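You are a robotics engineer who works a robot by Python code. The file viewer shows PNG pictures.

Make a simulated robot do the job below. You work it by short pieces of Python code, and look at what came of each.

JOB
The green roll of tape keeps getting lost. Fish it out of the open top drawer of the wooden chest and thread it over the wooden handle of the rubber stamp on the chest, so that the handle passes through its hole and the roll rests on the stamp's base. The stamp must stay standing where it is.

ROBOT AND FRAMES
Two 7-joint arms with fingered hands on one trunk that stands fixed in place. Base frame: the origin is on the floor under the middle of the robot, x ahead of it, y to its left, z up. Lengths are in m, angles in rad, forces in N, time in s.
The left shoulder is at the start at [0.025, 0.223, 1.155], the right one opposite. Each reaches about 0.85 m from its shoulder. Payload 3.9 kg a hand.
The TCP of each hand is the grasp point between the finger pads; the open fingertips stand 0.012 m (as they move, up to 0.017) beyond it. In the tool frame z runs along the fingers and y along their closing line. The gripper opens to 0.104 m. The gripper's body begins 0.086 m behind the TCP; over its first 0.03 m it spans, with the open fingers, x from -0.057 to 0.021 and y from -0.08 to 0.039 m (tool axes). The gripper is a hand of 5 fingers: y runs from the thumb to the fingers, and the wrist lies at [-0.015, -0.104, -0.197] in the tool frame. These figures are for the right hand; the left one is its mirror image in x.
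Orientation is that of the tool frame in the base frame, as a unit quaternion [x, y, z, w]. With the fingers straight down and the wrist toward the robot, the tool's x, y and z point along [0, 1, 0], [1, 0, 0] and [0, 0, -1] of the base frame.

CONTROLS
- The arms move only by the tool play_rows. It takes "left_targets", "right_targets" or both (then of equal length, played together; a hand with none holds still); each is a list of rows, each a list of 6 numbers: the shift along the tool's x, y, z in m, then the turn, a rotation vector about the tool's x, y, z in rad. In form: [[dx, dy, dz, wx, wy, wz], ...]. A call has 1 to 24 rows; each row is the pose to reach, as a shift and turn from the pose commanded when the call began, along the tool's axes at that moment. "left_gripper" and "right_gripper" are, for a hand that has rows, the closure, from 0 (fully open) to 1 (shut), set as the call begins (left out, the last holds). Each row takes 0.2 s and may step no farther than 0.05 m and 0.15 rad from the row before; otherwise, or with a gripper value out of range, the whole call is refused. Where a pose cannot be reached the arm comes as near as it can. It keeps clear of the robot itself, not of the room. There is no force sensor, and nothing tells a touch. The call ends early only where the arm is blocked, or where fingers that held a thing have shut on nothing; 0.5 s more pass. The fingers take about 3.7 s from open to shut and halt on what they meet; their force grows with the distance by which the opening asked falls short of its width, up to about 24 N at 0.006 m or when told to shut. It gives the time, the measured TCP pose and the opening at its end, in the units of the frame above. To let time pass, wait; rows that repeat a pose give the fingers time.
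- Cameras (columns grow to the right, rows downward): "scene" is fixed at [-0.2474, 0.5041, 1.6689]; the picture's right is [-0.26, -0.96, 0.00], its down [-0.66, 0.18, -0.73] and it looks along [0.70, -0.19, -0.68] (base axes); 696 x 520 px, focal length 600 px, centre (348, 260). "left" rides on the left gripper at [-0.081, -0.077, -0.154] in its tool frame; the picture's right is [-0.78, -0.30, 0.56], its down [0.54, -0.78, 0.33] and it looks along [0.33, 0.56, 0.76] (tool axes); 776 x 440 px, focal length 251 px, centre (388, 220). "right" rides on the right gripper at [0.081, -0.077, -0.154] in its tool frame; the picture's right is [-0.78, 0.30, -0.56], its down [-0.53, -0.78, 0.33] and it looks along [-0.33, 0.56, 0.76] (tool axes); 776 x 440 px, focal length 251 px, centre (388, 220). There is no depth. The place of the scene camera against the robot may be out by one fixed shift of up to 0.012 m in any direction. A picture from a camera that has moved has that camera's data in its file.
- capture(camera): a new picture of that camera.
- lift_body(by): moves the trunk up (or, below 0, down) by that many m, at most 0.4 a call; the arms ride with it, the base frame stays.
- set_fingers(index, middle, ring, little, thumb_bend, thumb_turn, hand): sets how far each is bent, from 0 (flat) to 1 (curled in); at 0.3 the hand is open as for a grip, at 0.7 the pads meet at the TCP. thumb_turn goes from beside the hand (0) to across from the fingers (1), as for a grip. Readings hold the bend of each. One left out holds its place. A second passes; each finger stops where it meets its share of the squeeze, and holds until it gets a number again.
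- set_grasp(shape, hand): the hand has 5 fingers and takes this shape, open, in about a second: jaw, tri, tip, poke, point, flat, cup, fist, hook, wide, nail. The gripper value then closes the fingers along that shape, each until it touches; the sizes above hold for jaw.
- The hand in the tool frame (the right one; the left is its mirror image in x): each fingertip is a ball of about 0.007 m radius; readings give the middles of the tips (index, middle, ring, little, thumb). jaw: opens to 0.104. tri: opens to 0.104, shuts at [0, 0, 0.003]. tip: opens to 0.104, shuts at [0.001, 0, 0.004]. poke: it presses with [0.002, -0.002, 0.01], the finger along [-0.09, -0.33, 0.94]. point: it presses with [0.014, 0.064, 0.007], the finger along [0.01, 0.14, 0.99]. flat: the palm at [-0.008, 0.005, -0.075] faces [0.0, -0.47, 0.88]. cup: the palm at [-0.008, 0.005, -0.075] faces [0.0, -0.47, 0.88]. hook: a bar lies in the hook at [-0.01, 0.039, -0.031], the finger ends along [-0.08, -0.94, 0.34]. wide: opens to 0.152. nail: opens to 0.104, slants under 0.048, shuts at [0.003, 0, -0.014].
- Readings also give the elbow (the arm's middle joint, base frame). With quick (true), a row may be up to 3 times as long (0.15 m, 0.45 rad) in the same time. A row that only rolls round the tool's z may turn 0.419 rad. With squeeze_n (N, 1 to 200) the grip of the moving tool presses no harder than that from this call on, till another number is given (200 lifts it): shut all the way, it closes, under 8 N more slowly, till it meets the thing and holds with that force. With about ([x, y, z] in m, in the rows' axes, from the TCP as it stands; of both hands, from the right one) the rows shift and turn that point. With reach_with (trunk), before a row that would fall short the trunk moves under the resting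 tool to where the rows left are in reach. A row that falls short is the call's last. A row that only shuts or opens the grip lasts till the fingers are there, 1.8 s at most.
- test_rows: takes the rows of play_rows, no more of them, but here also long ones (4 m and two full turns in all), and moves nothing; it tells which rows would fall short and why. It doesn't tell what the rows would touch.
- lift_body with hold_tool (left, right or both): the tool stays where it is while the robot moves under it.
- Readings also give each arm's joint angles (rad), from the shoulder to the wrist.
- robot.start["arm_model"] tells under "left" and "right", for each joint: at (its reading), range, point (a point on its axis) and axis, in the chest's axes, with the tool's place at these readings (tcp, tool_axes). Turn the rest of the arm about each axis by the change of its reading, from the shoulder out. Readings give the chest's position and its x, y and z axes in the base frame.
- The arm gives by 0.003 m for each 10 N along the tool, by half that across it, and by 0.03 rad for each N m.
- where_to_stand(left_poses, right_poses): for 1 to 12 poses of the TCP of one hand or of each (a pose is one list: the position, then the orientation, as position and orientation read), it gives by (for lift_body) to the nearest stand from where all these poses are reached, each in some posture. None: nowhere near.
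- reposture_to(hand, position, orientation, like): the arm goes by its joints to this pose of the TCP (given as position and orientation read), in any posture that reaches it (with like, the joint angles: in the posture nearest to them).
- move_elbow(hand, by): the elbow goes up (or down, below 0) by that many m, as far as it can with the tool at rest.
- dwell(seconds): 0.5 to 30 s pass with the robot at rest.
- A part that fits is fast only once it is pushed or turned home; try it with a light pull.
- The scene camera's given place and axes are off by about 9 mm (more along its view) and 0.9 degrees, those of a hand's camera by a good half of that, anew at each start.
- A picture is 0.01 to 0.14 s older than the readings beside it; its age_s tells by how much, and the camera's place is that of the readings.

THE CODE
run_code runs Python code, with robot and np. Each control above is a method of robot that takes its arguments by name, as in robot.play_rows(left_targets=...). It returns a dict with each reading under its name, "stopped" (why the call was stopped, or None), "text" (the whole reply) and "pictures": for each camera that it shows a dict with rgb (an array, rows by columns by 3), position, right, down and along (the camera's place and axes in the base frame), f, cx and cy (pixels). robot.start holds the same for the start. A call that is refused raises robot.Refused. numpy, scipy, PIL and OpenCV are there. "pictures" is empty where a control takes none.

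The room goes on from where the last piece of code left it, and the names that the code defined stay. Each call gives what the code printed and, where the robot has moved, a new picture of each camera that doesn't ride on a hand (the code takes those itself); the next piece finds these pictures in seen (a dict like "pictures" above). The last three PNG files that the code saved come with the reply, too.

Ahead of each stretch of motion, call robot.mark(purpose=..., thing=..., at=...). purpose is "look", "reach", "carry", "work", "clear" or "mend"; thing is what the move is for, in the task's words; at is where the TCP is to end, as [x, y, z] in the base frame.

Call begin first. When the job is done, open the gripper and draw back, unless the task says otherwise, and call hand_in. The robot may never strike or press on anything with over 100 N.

Request:
begin()

```text
The code runs in /workdir/runs/start0.
clock: 0.0
left_position: [0.3326, 0.3742, 1.2529]
left_orientation: [0.707, 0.707, -0.001, 0.001]
left_opening: 0.1037
left_shape: jaw
left_bend: [0.3, 0.3, 0.3, 0.3, 0.3, 0.97]
left_fingertips: [[-0.0058, 0.0586, 0.0027], [0.0104, 0.0583, 0.0037], [0.0279, 0.0598, -0.0001], [0.0431, 0.0567, -0.0185], [0.0002, -0.0591, 0.0028]]
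left_joint angles: [0.333, 1.997, 0.469, 1.918, 1.967, -1.503, 0.51]
left_elbow: [0.0027, 0.5178, 1.2995]
right_position: [0.3696, 0.0134, 1.2792]
right_orientation: [0.707, 0.707, 0.001, 0.0]
right_opening: 0.1037
right_shape: jaw
right_bend: [0.3, 0.3, 0.3, 0.3, 0.3, 0.97]
right_fingertips: [[0.0061, 0.0579, 0.003], [-0.0106, 0.0589, 0.0037], [-0.0279, 0.0589, 0.0002], [-0.0428, 0.0571, -0.0186], [0.0005, -0.059, 0.0021]]
right_joint angles: [2.407, 0.271, -1.384, 1.649, -1.417, 1.78, -1.733]
right_elbow: [0.2485, -0.2932, 1.3828]
trunk travel left (down, up): [-0.271, 0.12]
chest position: [-0.0149, 0.0025, 1.1552]
chest axes: [[0.9986, 0.0003, -0.0532], [-0.0004, 1.0, -0.0018], [0.0532, 0.0018, 0.9986]]
at 0 s; pictures: scene
```

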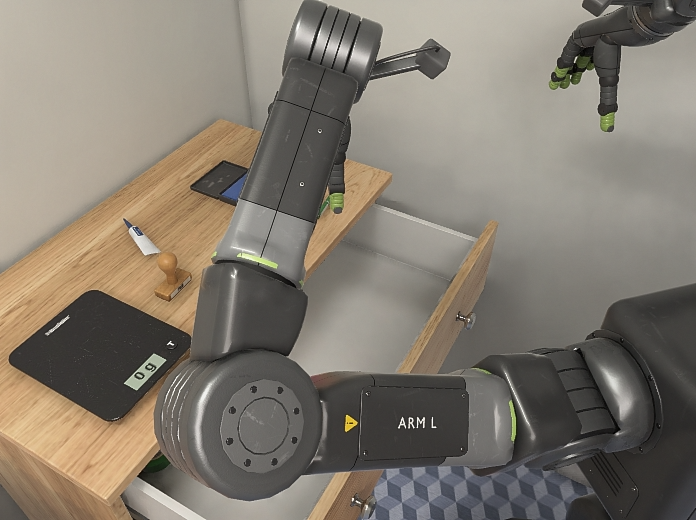

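```python
from PIL import Image
import json
print(robot.start.keys())
print(robot.start['arm_model'])
def save(p,name,scale=1):
    im=Image.fromarray(p['rgb'])
    if scale!=1: im=im.resize((int(im.width*scale),int(im.height*scale)),Image.LANCZOS)
    im.save(name)
P0={}
for c in ['scene','left','right']:
    r=robot.capture(camera=c)
    p=r['pictures'][c]; P0[c]=p
    print(c,{k:v for k,v in p.items() if k!='rgb'})
    save(p,c+'0.png',2)
```

```text
dict_keys(['stopped', 'text', 'clock', 'left_position', 'left_orientation', 'left_opening', 'left_shape', 'left_bend', 'left_fingertips', 'left_joint angles', 'left_elbow', 'right_position', 'right_orientation', 'right_opening', 'right_shape', 'right_bend', 'right_fingertips', 'right_joint angles', 'right_elbow', 'trunk travel left (down, up)', 'chest position', 'chest axes', 'pictures', 'arm_model'])
{'left': {'at': [0.33406, 1.99613, 0.46967, 1.91759, 1.96629, -1.50273, 0.50894], 'range': [[-1.15192, 2.96706], [-0.40143, 2.56563], [-2.56563, 2.56563], [0.03491, 2.51327], [-2.86234, 2.86234], [-2.00713, 2.00713], [-3.00197, 3.00197]], 'point': [[0.0401, 0.1515, 0.0009], [0.0401, 0.221, 0.001], [0.0268, 0.3105, 0.0395], [0.0099, 0.5154, 0.1429], [0.081, 0.4842, 0.204], [0.2272, 0.3843, 0.3084], [0.2626, 0.3844, 0.2664]], 'axis': [[0.0001, -1.0, -0.0018], [0.9447, -0.0005, 0.3278], [0.1354, -0.9102, -0.3915], [0.6938, 0.3691, -0.6183], [-0.7112, 0.4861, -0.5078], [-0.3717, -0.8732, -0.3153], [-0.6437, -0.0023, 0.7653]], 'slides': [False, False, False, False, False, False, False], 'tcp': [0.3421, 0.3698, 0.117], 'tool_axes': [[-0.0013, 1.0, 0.002], [0.9986, 0.0012, 0.0535], [0.0535, 0.002, -0.9986]]}, 'right': {'at': [2.40733, 0.2714, -1.3837, 1.64934, -1.41791, 1.78058, -1.73311], 'range': [[-1.15192, 2.96706], [-0.40143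, 2.56563], [-2.56563, 2.56563], [0.03491, 2.51327], [-2.86234, 2.86234], [-2.00713, 2.00713], [-3.00197, 3.00197]], 'point': [[0.0402, -0.1556, 0.0003], [0.0402, -0.2251, 0.0002], [0.1036, -0.2515, 0.0704], [0.2525, -0.2944, 0.2408], [0.2642, -0.2049, 0.2811], [0.2616, -0.0066, 0.3356], [0.297, -0.0065, 0.2935]], 'axis': [[0.0001, -1.0, -0.0018], [0.7422, 0.0012, -0.6702], [0.6457, -0.2692, 0.7146], [-0.7626, -0.1804, 0.6211], [-0.0125, 0.9642, 0.2647], [-0.7553, 0.1643, -0.6344], [0.6435, 0.0025, -0.7655]], 'slides': [False, False, False, False, False, False, False], 'tcp': [0.3764, 0.009, 0.1442], 'tool_axes': [[0.0005, 1.0, 0.0036], [0.9986, -0.0007, 0.0532], [0.0532, 0.0036, -0.9986]]}}
scene {'position': array([-0.2474,  0.5041,  1.6689]), 'right': array([-0.2637, -0.9646,  0.    ]), 'down': array([-0.6604,  0.1806, -0.7288]), 'along': array([ 0.703 , -0.1922, -0.6847]), 'f': 599.6, 'cx': 348.0, 'cy': 260.0, 'age_s': 0.103}
left {'position': array([0.2549, 0.2929, 1.4073]), 'right': array([-0.2941, -0.7777, -0.5556]), 'down': array([-0.7784,  0.5323, -0.3329]), 'along': array([ 0.5546,  0.3346, -0.7619]), 'f': 251.1, 'cx': 388.0, 'cy': 220.0, 'age_s': 0.023}
right {'position': array([0.2917, 0.0938, 1.4349]), 'right': array([ 0.2966, -0.7762,  0.5563]), 'down': array([-0.7759, -0.5354, -0.3334]), 'along': array([ 0.5567, -0.3328, -0.7612]), 'f': 251.1, 'cx': 388.0, 'cy': 220.0, 'age_s': 0.05}
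at 0 s; pictures: scene0.png, left0.png, right0.png
```

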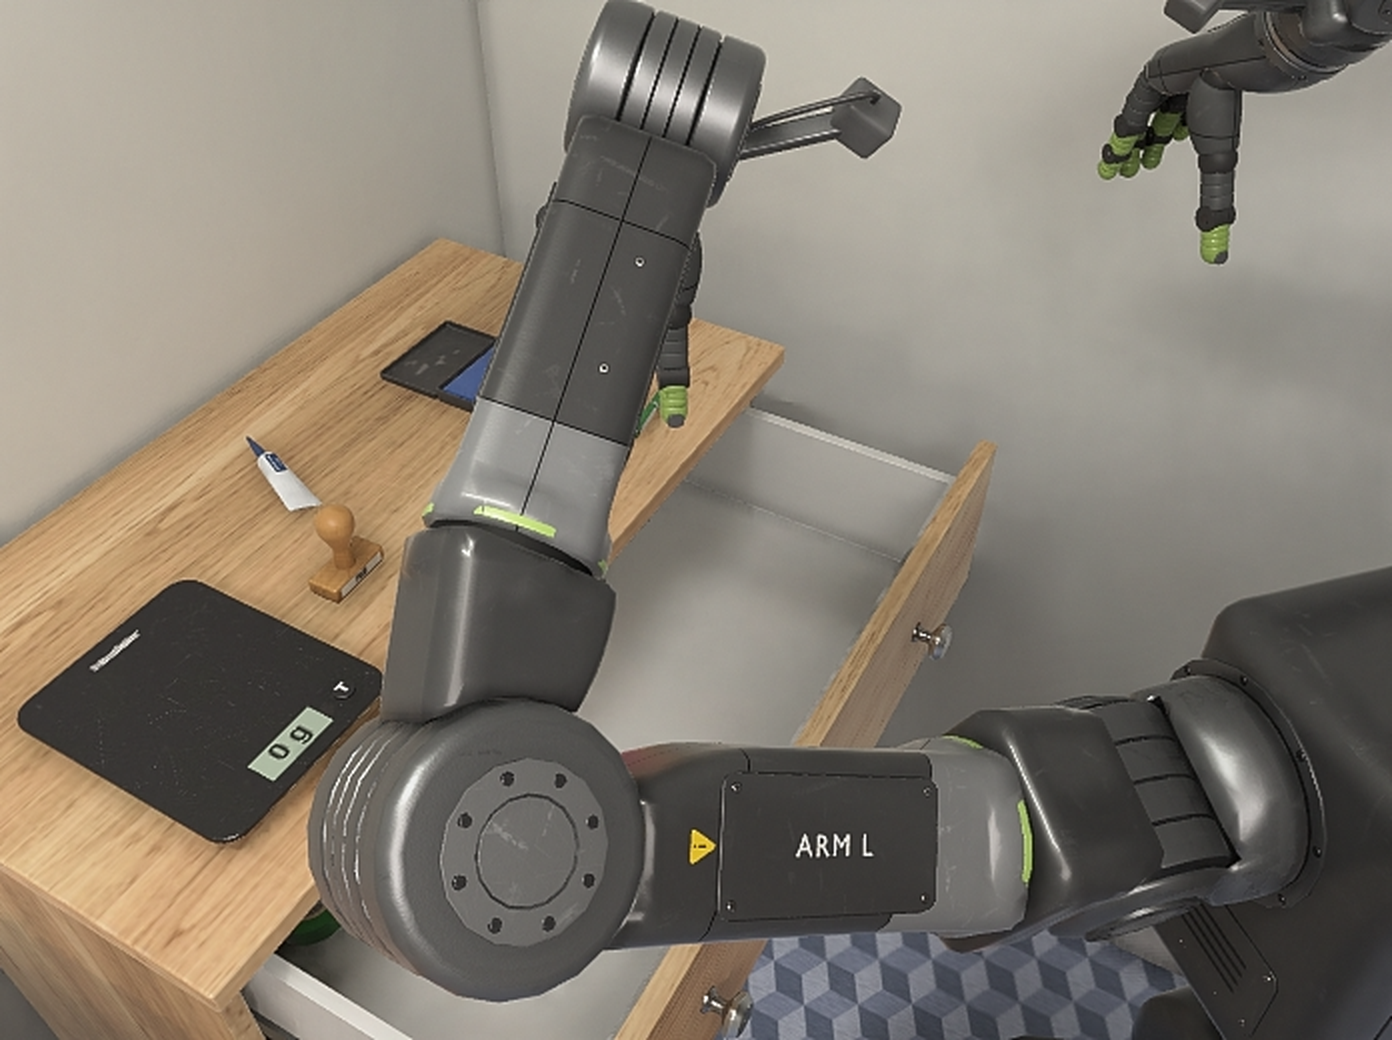

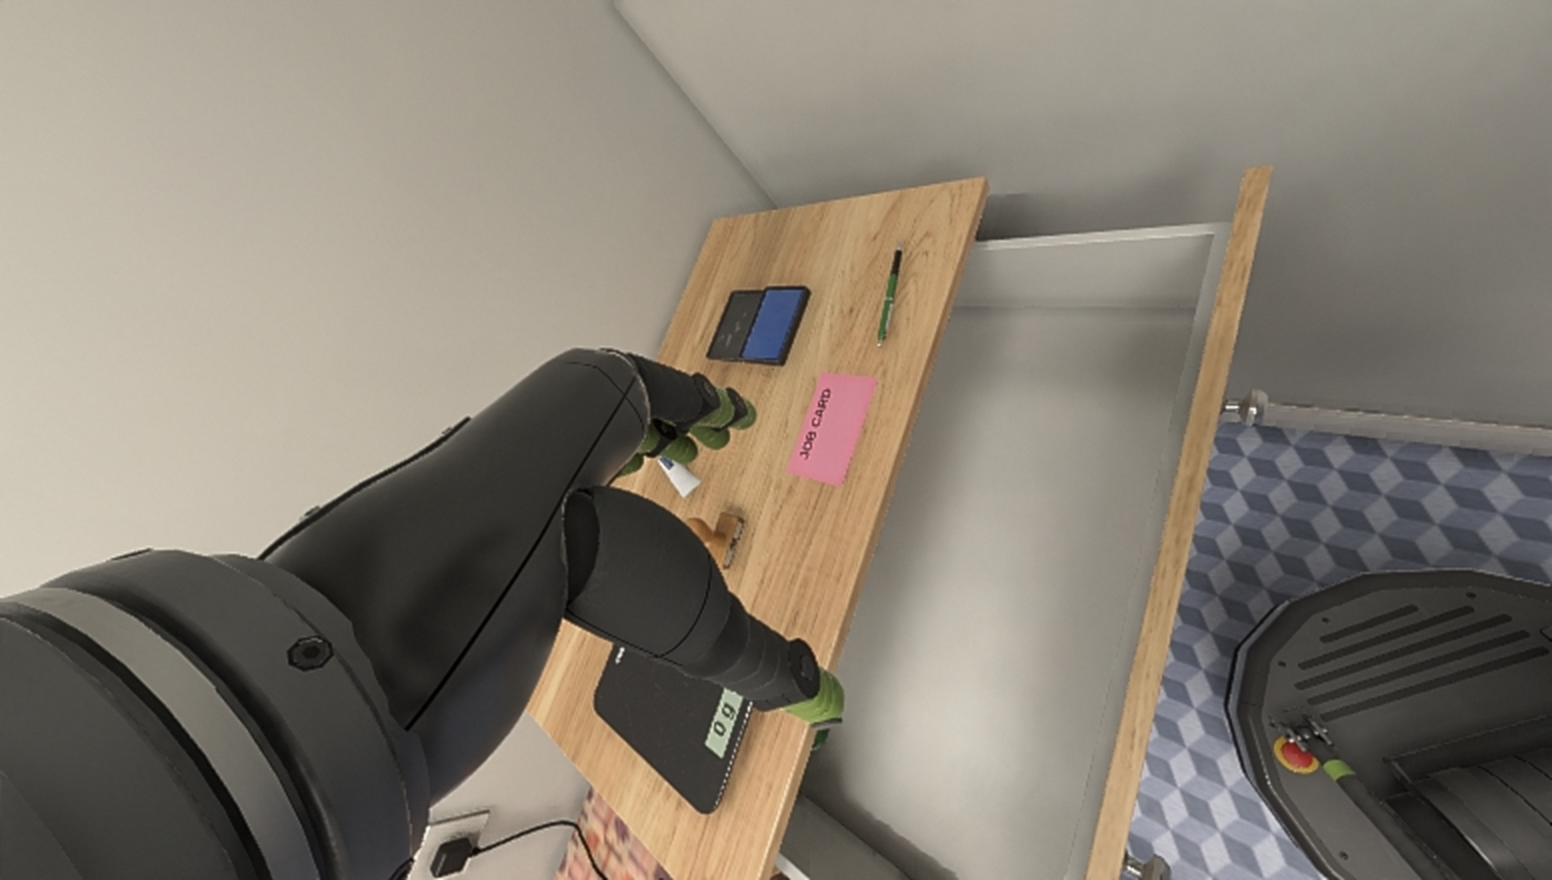

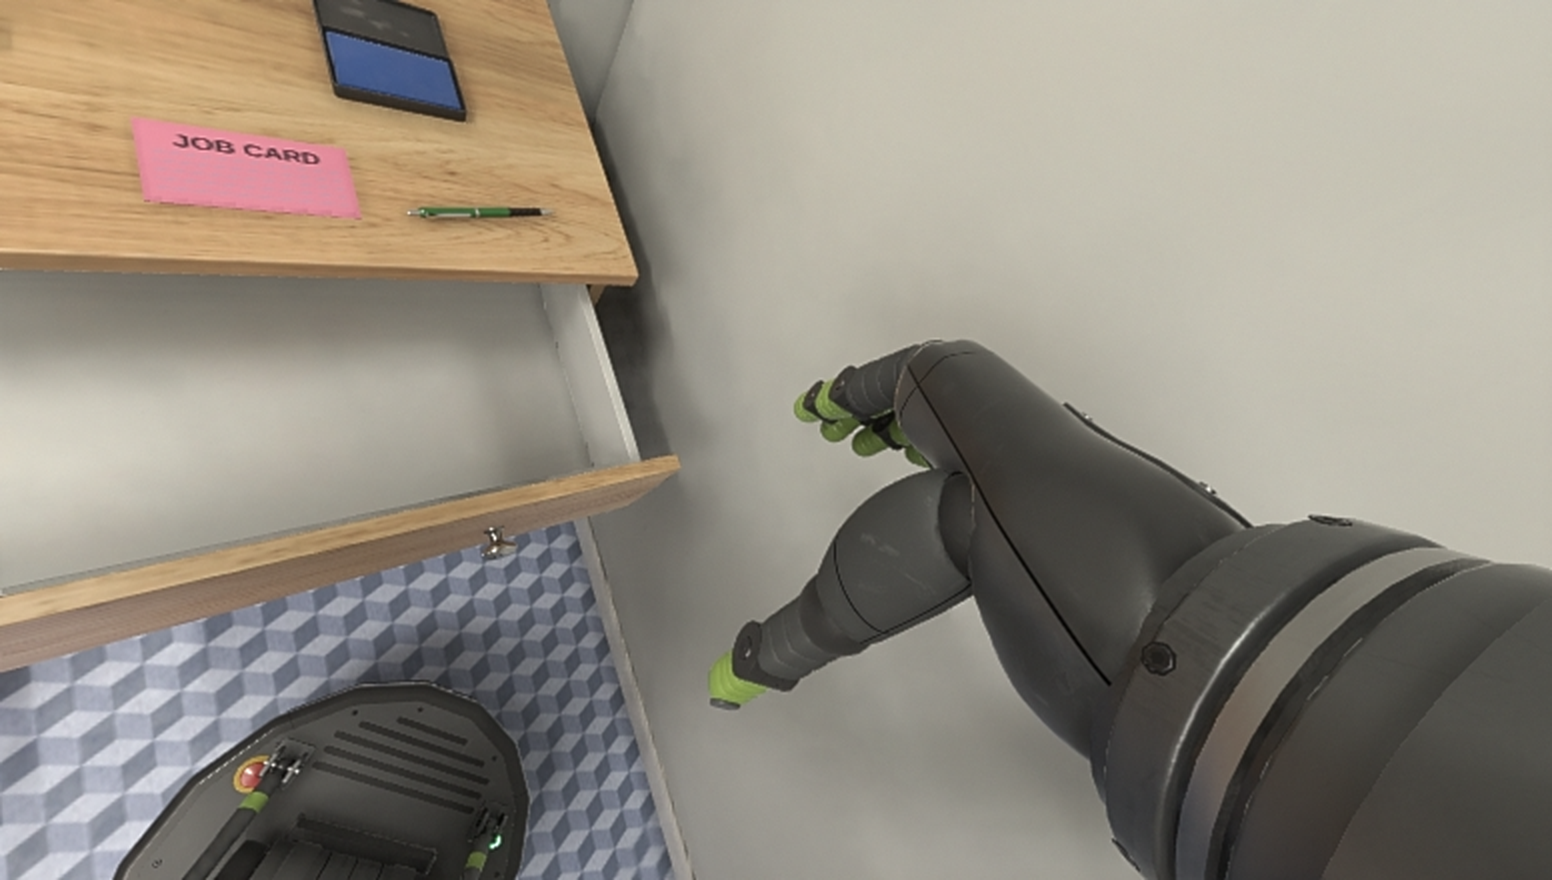

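```python
np.set_printoptions(precision=4,suppress=True,linewidth=160)
def ray(p,u,v):
    d=p['along']+p['right']*(u-p['cx'])/p['f']+p['down']*(v-p['cy'])/p['f']
    return np.array(p['position']),d/np.linalg.norm(d)
def tri(obs):
    A=np.zeros((3,3));b=np.zeros(3);rs=[]
    for p,u,v in obs:
        o,d=ray(p,u,v);M=np.eye(3)-np.outer(d,d);A+=M;b+=M@o;rs.append((o,M))
    x=np.linalg.solve(A,b)
    return x,[round(float(np.linalg.norm(M@(x-o))),4) for o,M in rs]
def proj(p,x):
    d=np.array(x)-p['position'];z=d@p['along']
    return np.stack([p['cx']+p['f']*(d@p['right'])/z,p['cy']+p['f']*(d@p['down'])/z],-1)
def onz(p,u,v,z):
    o,d=ray(p,u,v);return o+d*(z-o[2])/d[2]
S,L,R=P0['scene'],P0['left'],P0['right']
def t2(*a): return tri([(p,u/2,v/2) for p,u,v in a])
print('top FR',t2((S,783,348),(L,988,178),(R,638,276)))
print('top BR',t2((S,440,238),(L,714,219)))
print('drawer front R outer',t2((S,996,447),(L,1273,167),(R,680,465)))
print('drawer knob R',t2((S,938,641),(L,1255,408),(R,497,549)))
print('drawer knob L',t2((S,735,1012),(L,1157,872)))
print('pad corner',t2((S,381,374),(L,707,357)))
print('scale disp',t2((S,291,744),(L,724,720)))
def crop(p,box,name,scale=6,gain=1):
    a=np.clip(p['rgb'].astype(float)*gain,0,255).astype(np.uint8)
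    im=Image.fromarray(a).crop(box);im=im.resize((im.width*scale,im.height*scale),Image.BICUBIC);im.save(name)
crop(S,(90,420,230,520),'a.png',8,1.5)
crop(L,(360,320,480,440),'b.png',8,1.5)
crop(S,(130,235,210,315),'c.png',10)
```

```text
top FR (array([0.7599, 0.1301, 0.9156]), [0.0024, 0.0035, 0.0014])
top BR (array([1.0631, 0.4629, 0.9336]), [0.0002, 0.0002])
drawer front R outer (array([ 0.5699, -0.0344,  0.8955]), [0.0018, 0.0039, 0.0029])
drawer knob R (array([0.4113, 0.0854, 0.81  ]), [0.0021, 0.0041, 0.0029])
drawer knob L (array([0.1192, 0.3744, 0.8171]), [0.0002, 0.0002])
pad corner (array([0.7838, 0.5513, 0.9473]), [0.0007, 0.0007])
scale disp (array([0.3301, 0.649 , 0.9611]), [0.0008, 0.0008])
at 0 s; pictures: a.png, b.png, c.png
```

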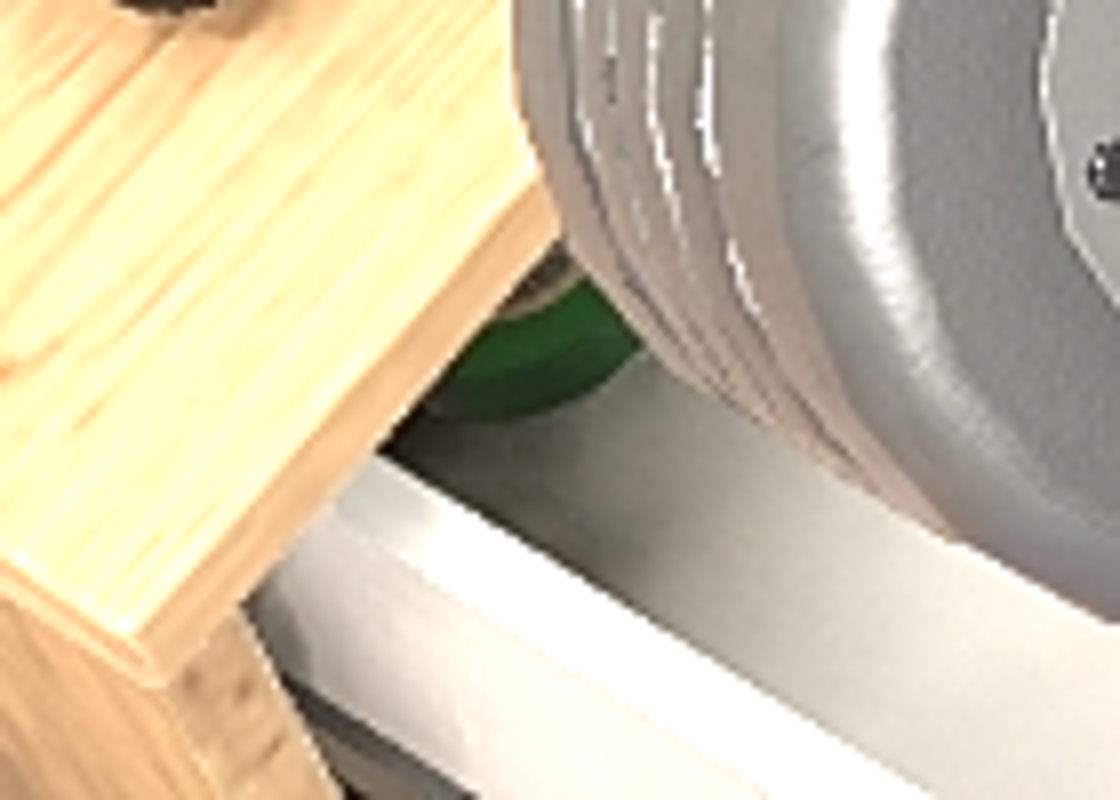

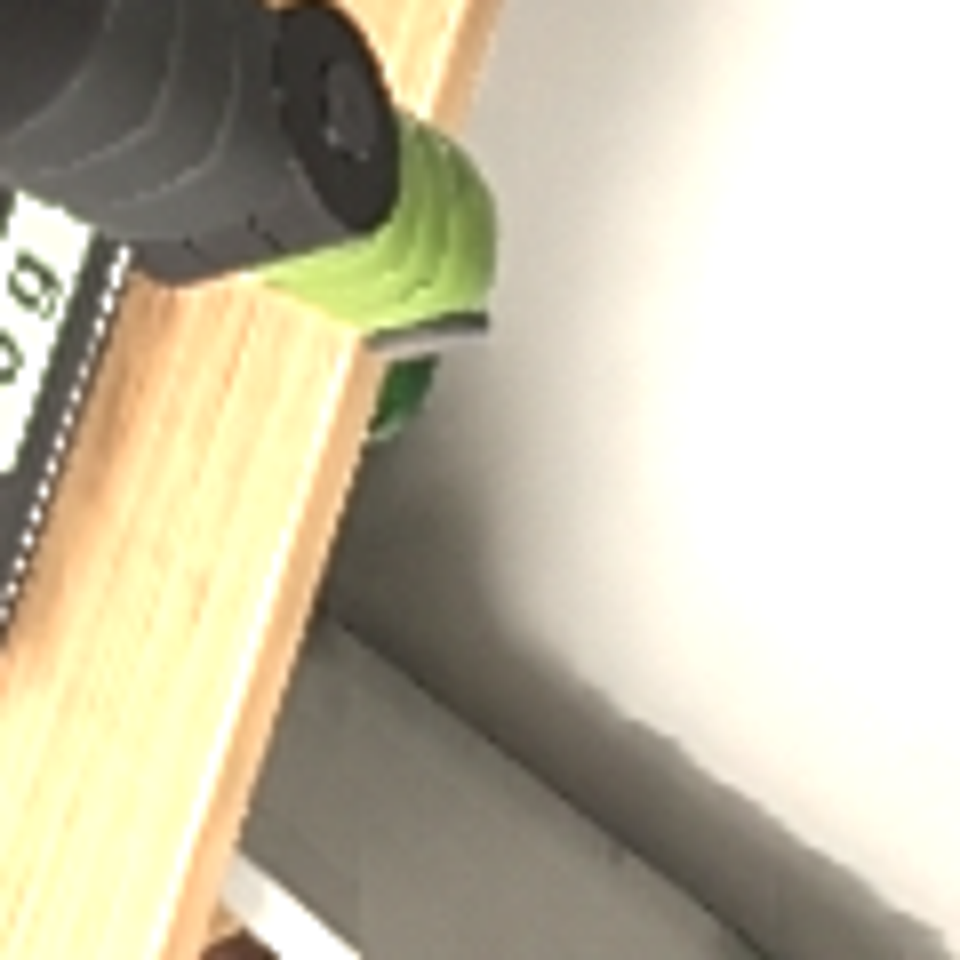

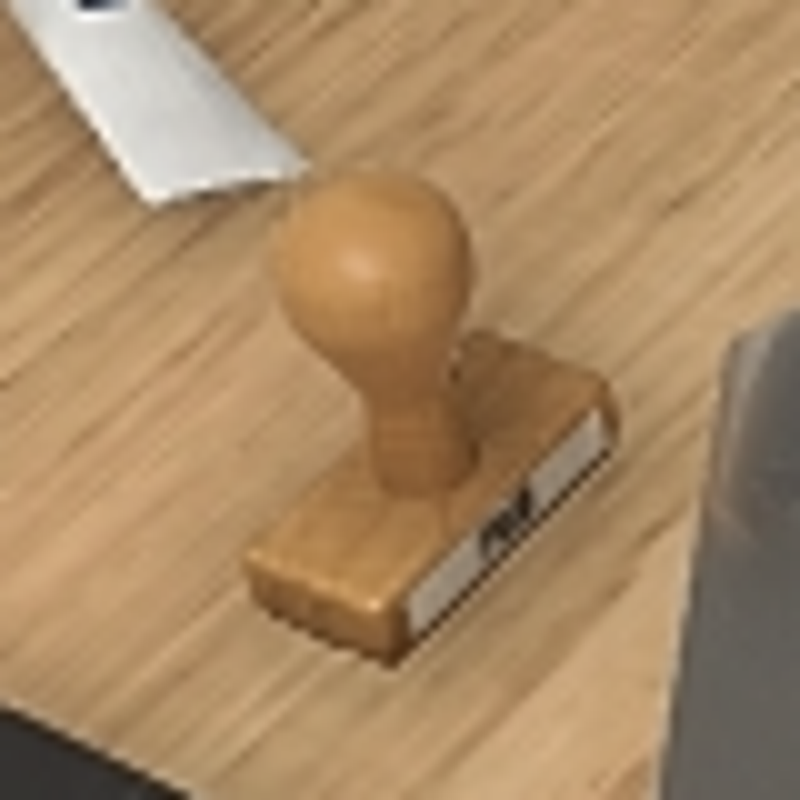

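```python
from PIL import ImageDraw
def gcrop(p,box,name,scale=5,gain=1,step=10,pts=None,lines=None):
    a=np.clip(p['rgb'].astype(float)*gain,0,255).astype(np.uint8)
    im=Image.fromarray(a).crop(box);im=im.resize((im.width*scale,im.height*scale),Image.BICUBIC)
    d=ImageDraw.Draw(im)
    for x in range((box[0]//step+1)*step,box[2],step):
        X=(x-box[0])*scale; d.line([(X,0),(X,6)],fill=(255,0,0)); d.text((X+1,7),str(x),fill=(255,0,0))
    for y in range((box[1]//step+1)*step,box[3],step):
        Y=(y-box[1])*scale; d.line([(0,Y),(6,Y)],fill=(255,0,0)); d.text((8,Y-5),str(y),fill=(255,0,0))
    if pts is not None:
        for u,v in pts:
            X,Y=(u-box[0])*scale,(v-box[1])*scale; d.ellipse([X-1.5,Y-1.5,X+1.5,Y+1.5],fill=(255,0,255))
    if lines is not None:
        for l in lines:
            d.line([((u-box[0])*scale,(v-box[1])*scale) for u,v in l],fill=(255,0,255))
    im.save(name)
gcrop(L,(340,70,660,270),'a.png',5)
gcrop(L,(250,230,610,440),'b.png',4)
gcrop(R,(0,0,360,340),'c.png',4)
```

```text
at 0 s; pictures: a.png, b.png, c.png
```

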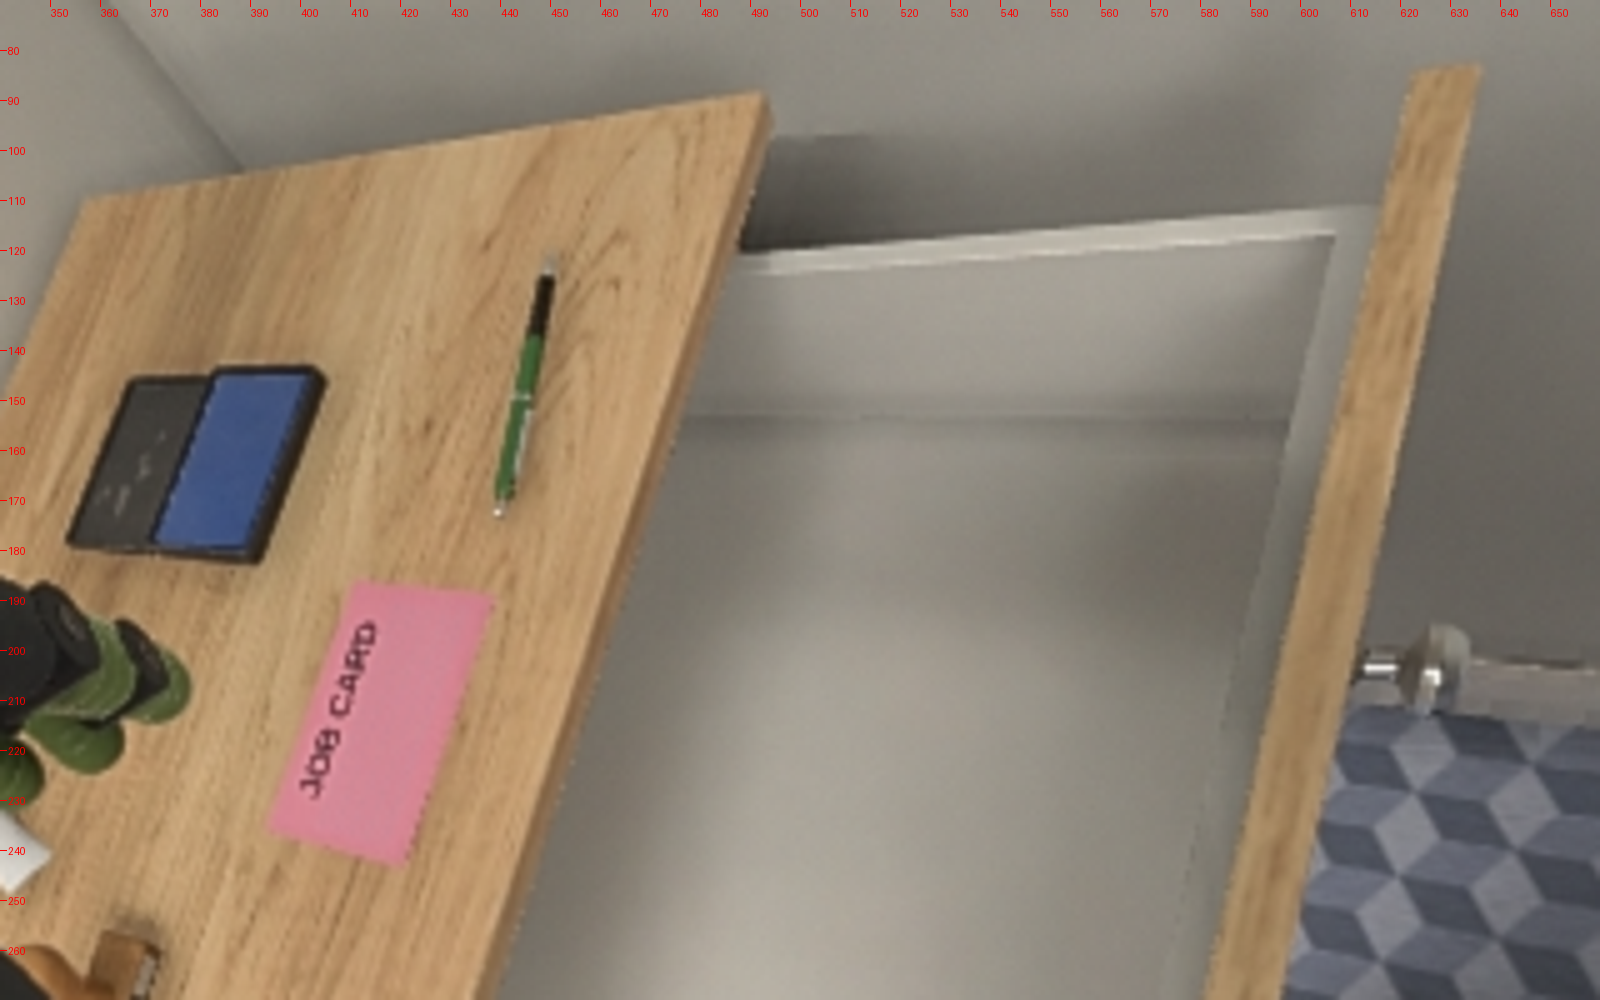

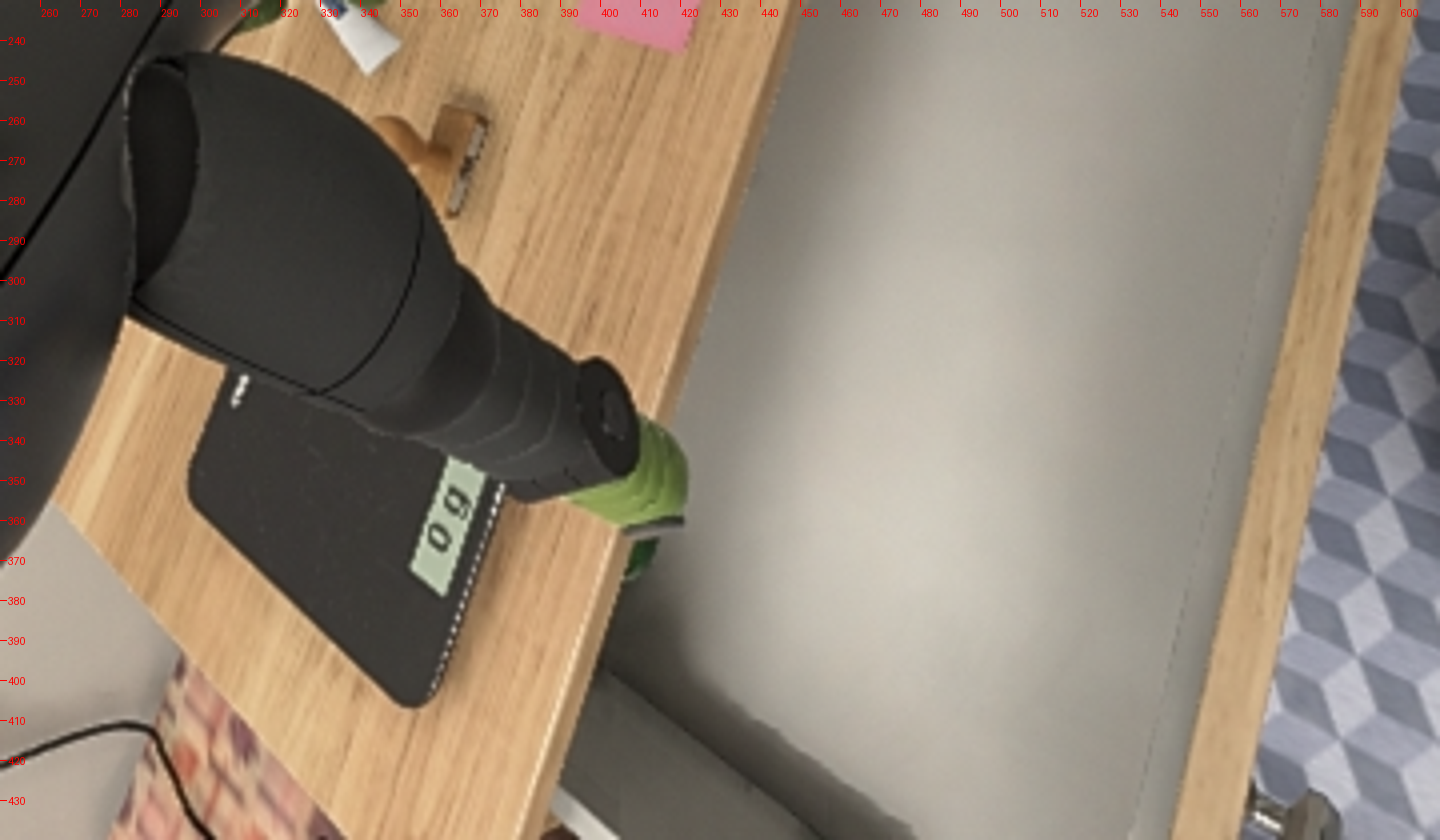

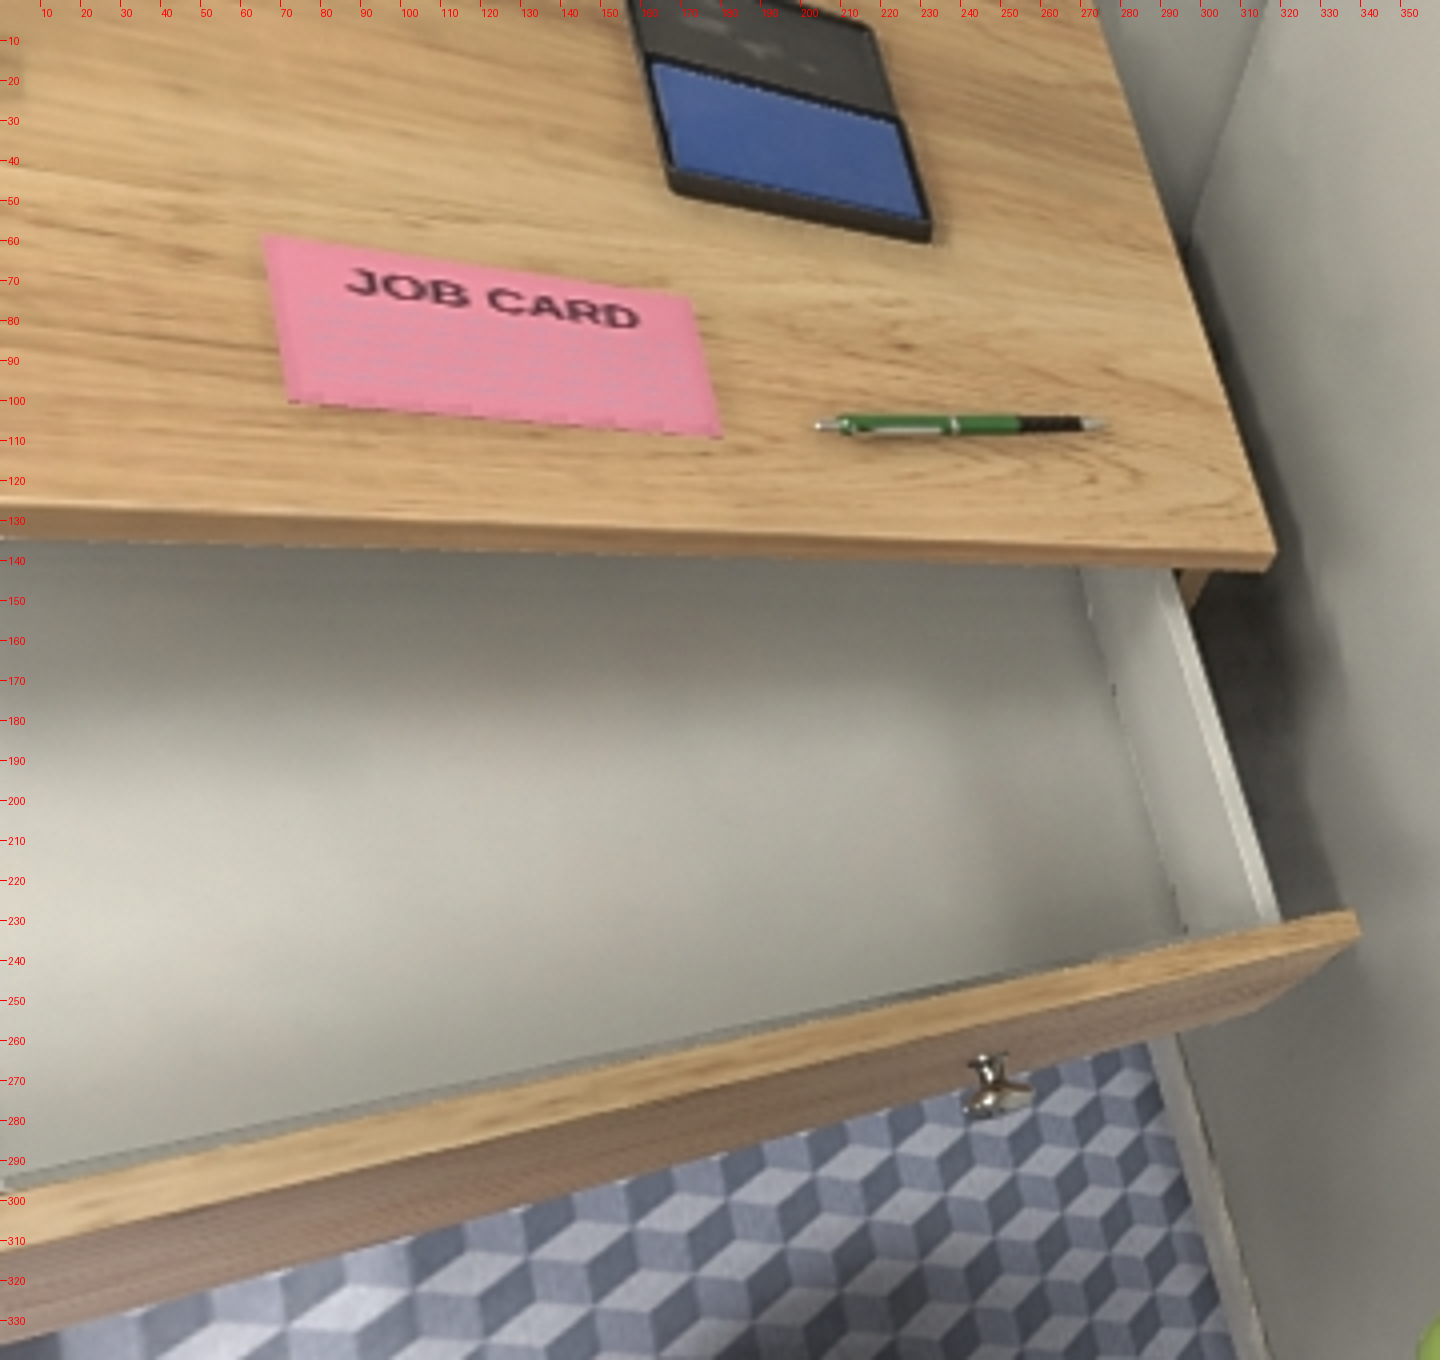

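```python
gcrop(S,(180,100,510,350),'a.png',4)
gcrop(S,(0,190,300,520),'b.png',4)
gcrop(S,(90,400,400,520),'c.png',5)
```

```text
at 0 s; pictures: a.png, b.png, c.png
```

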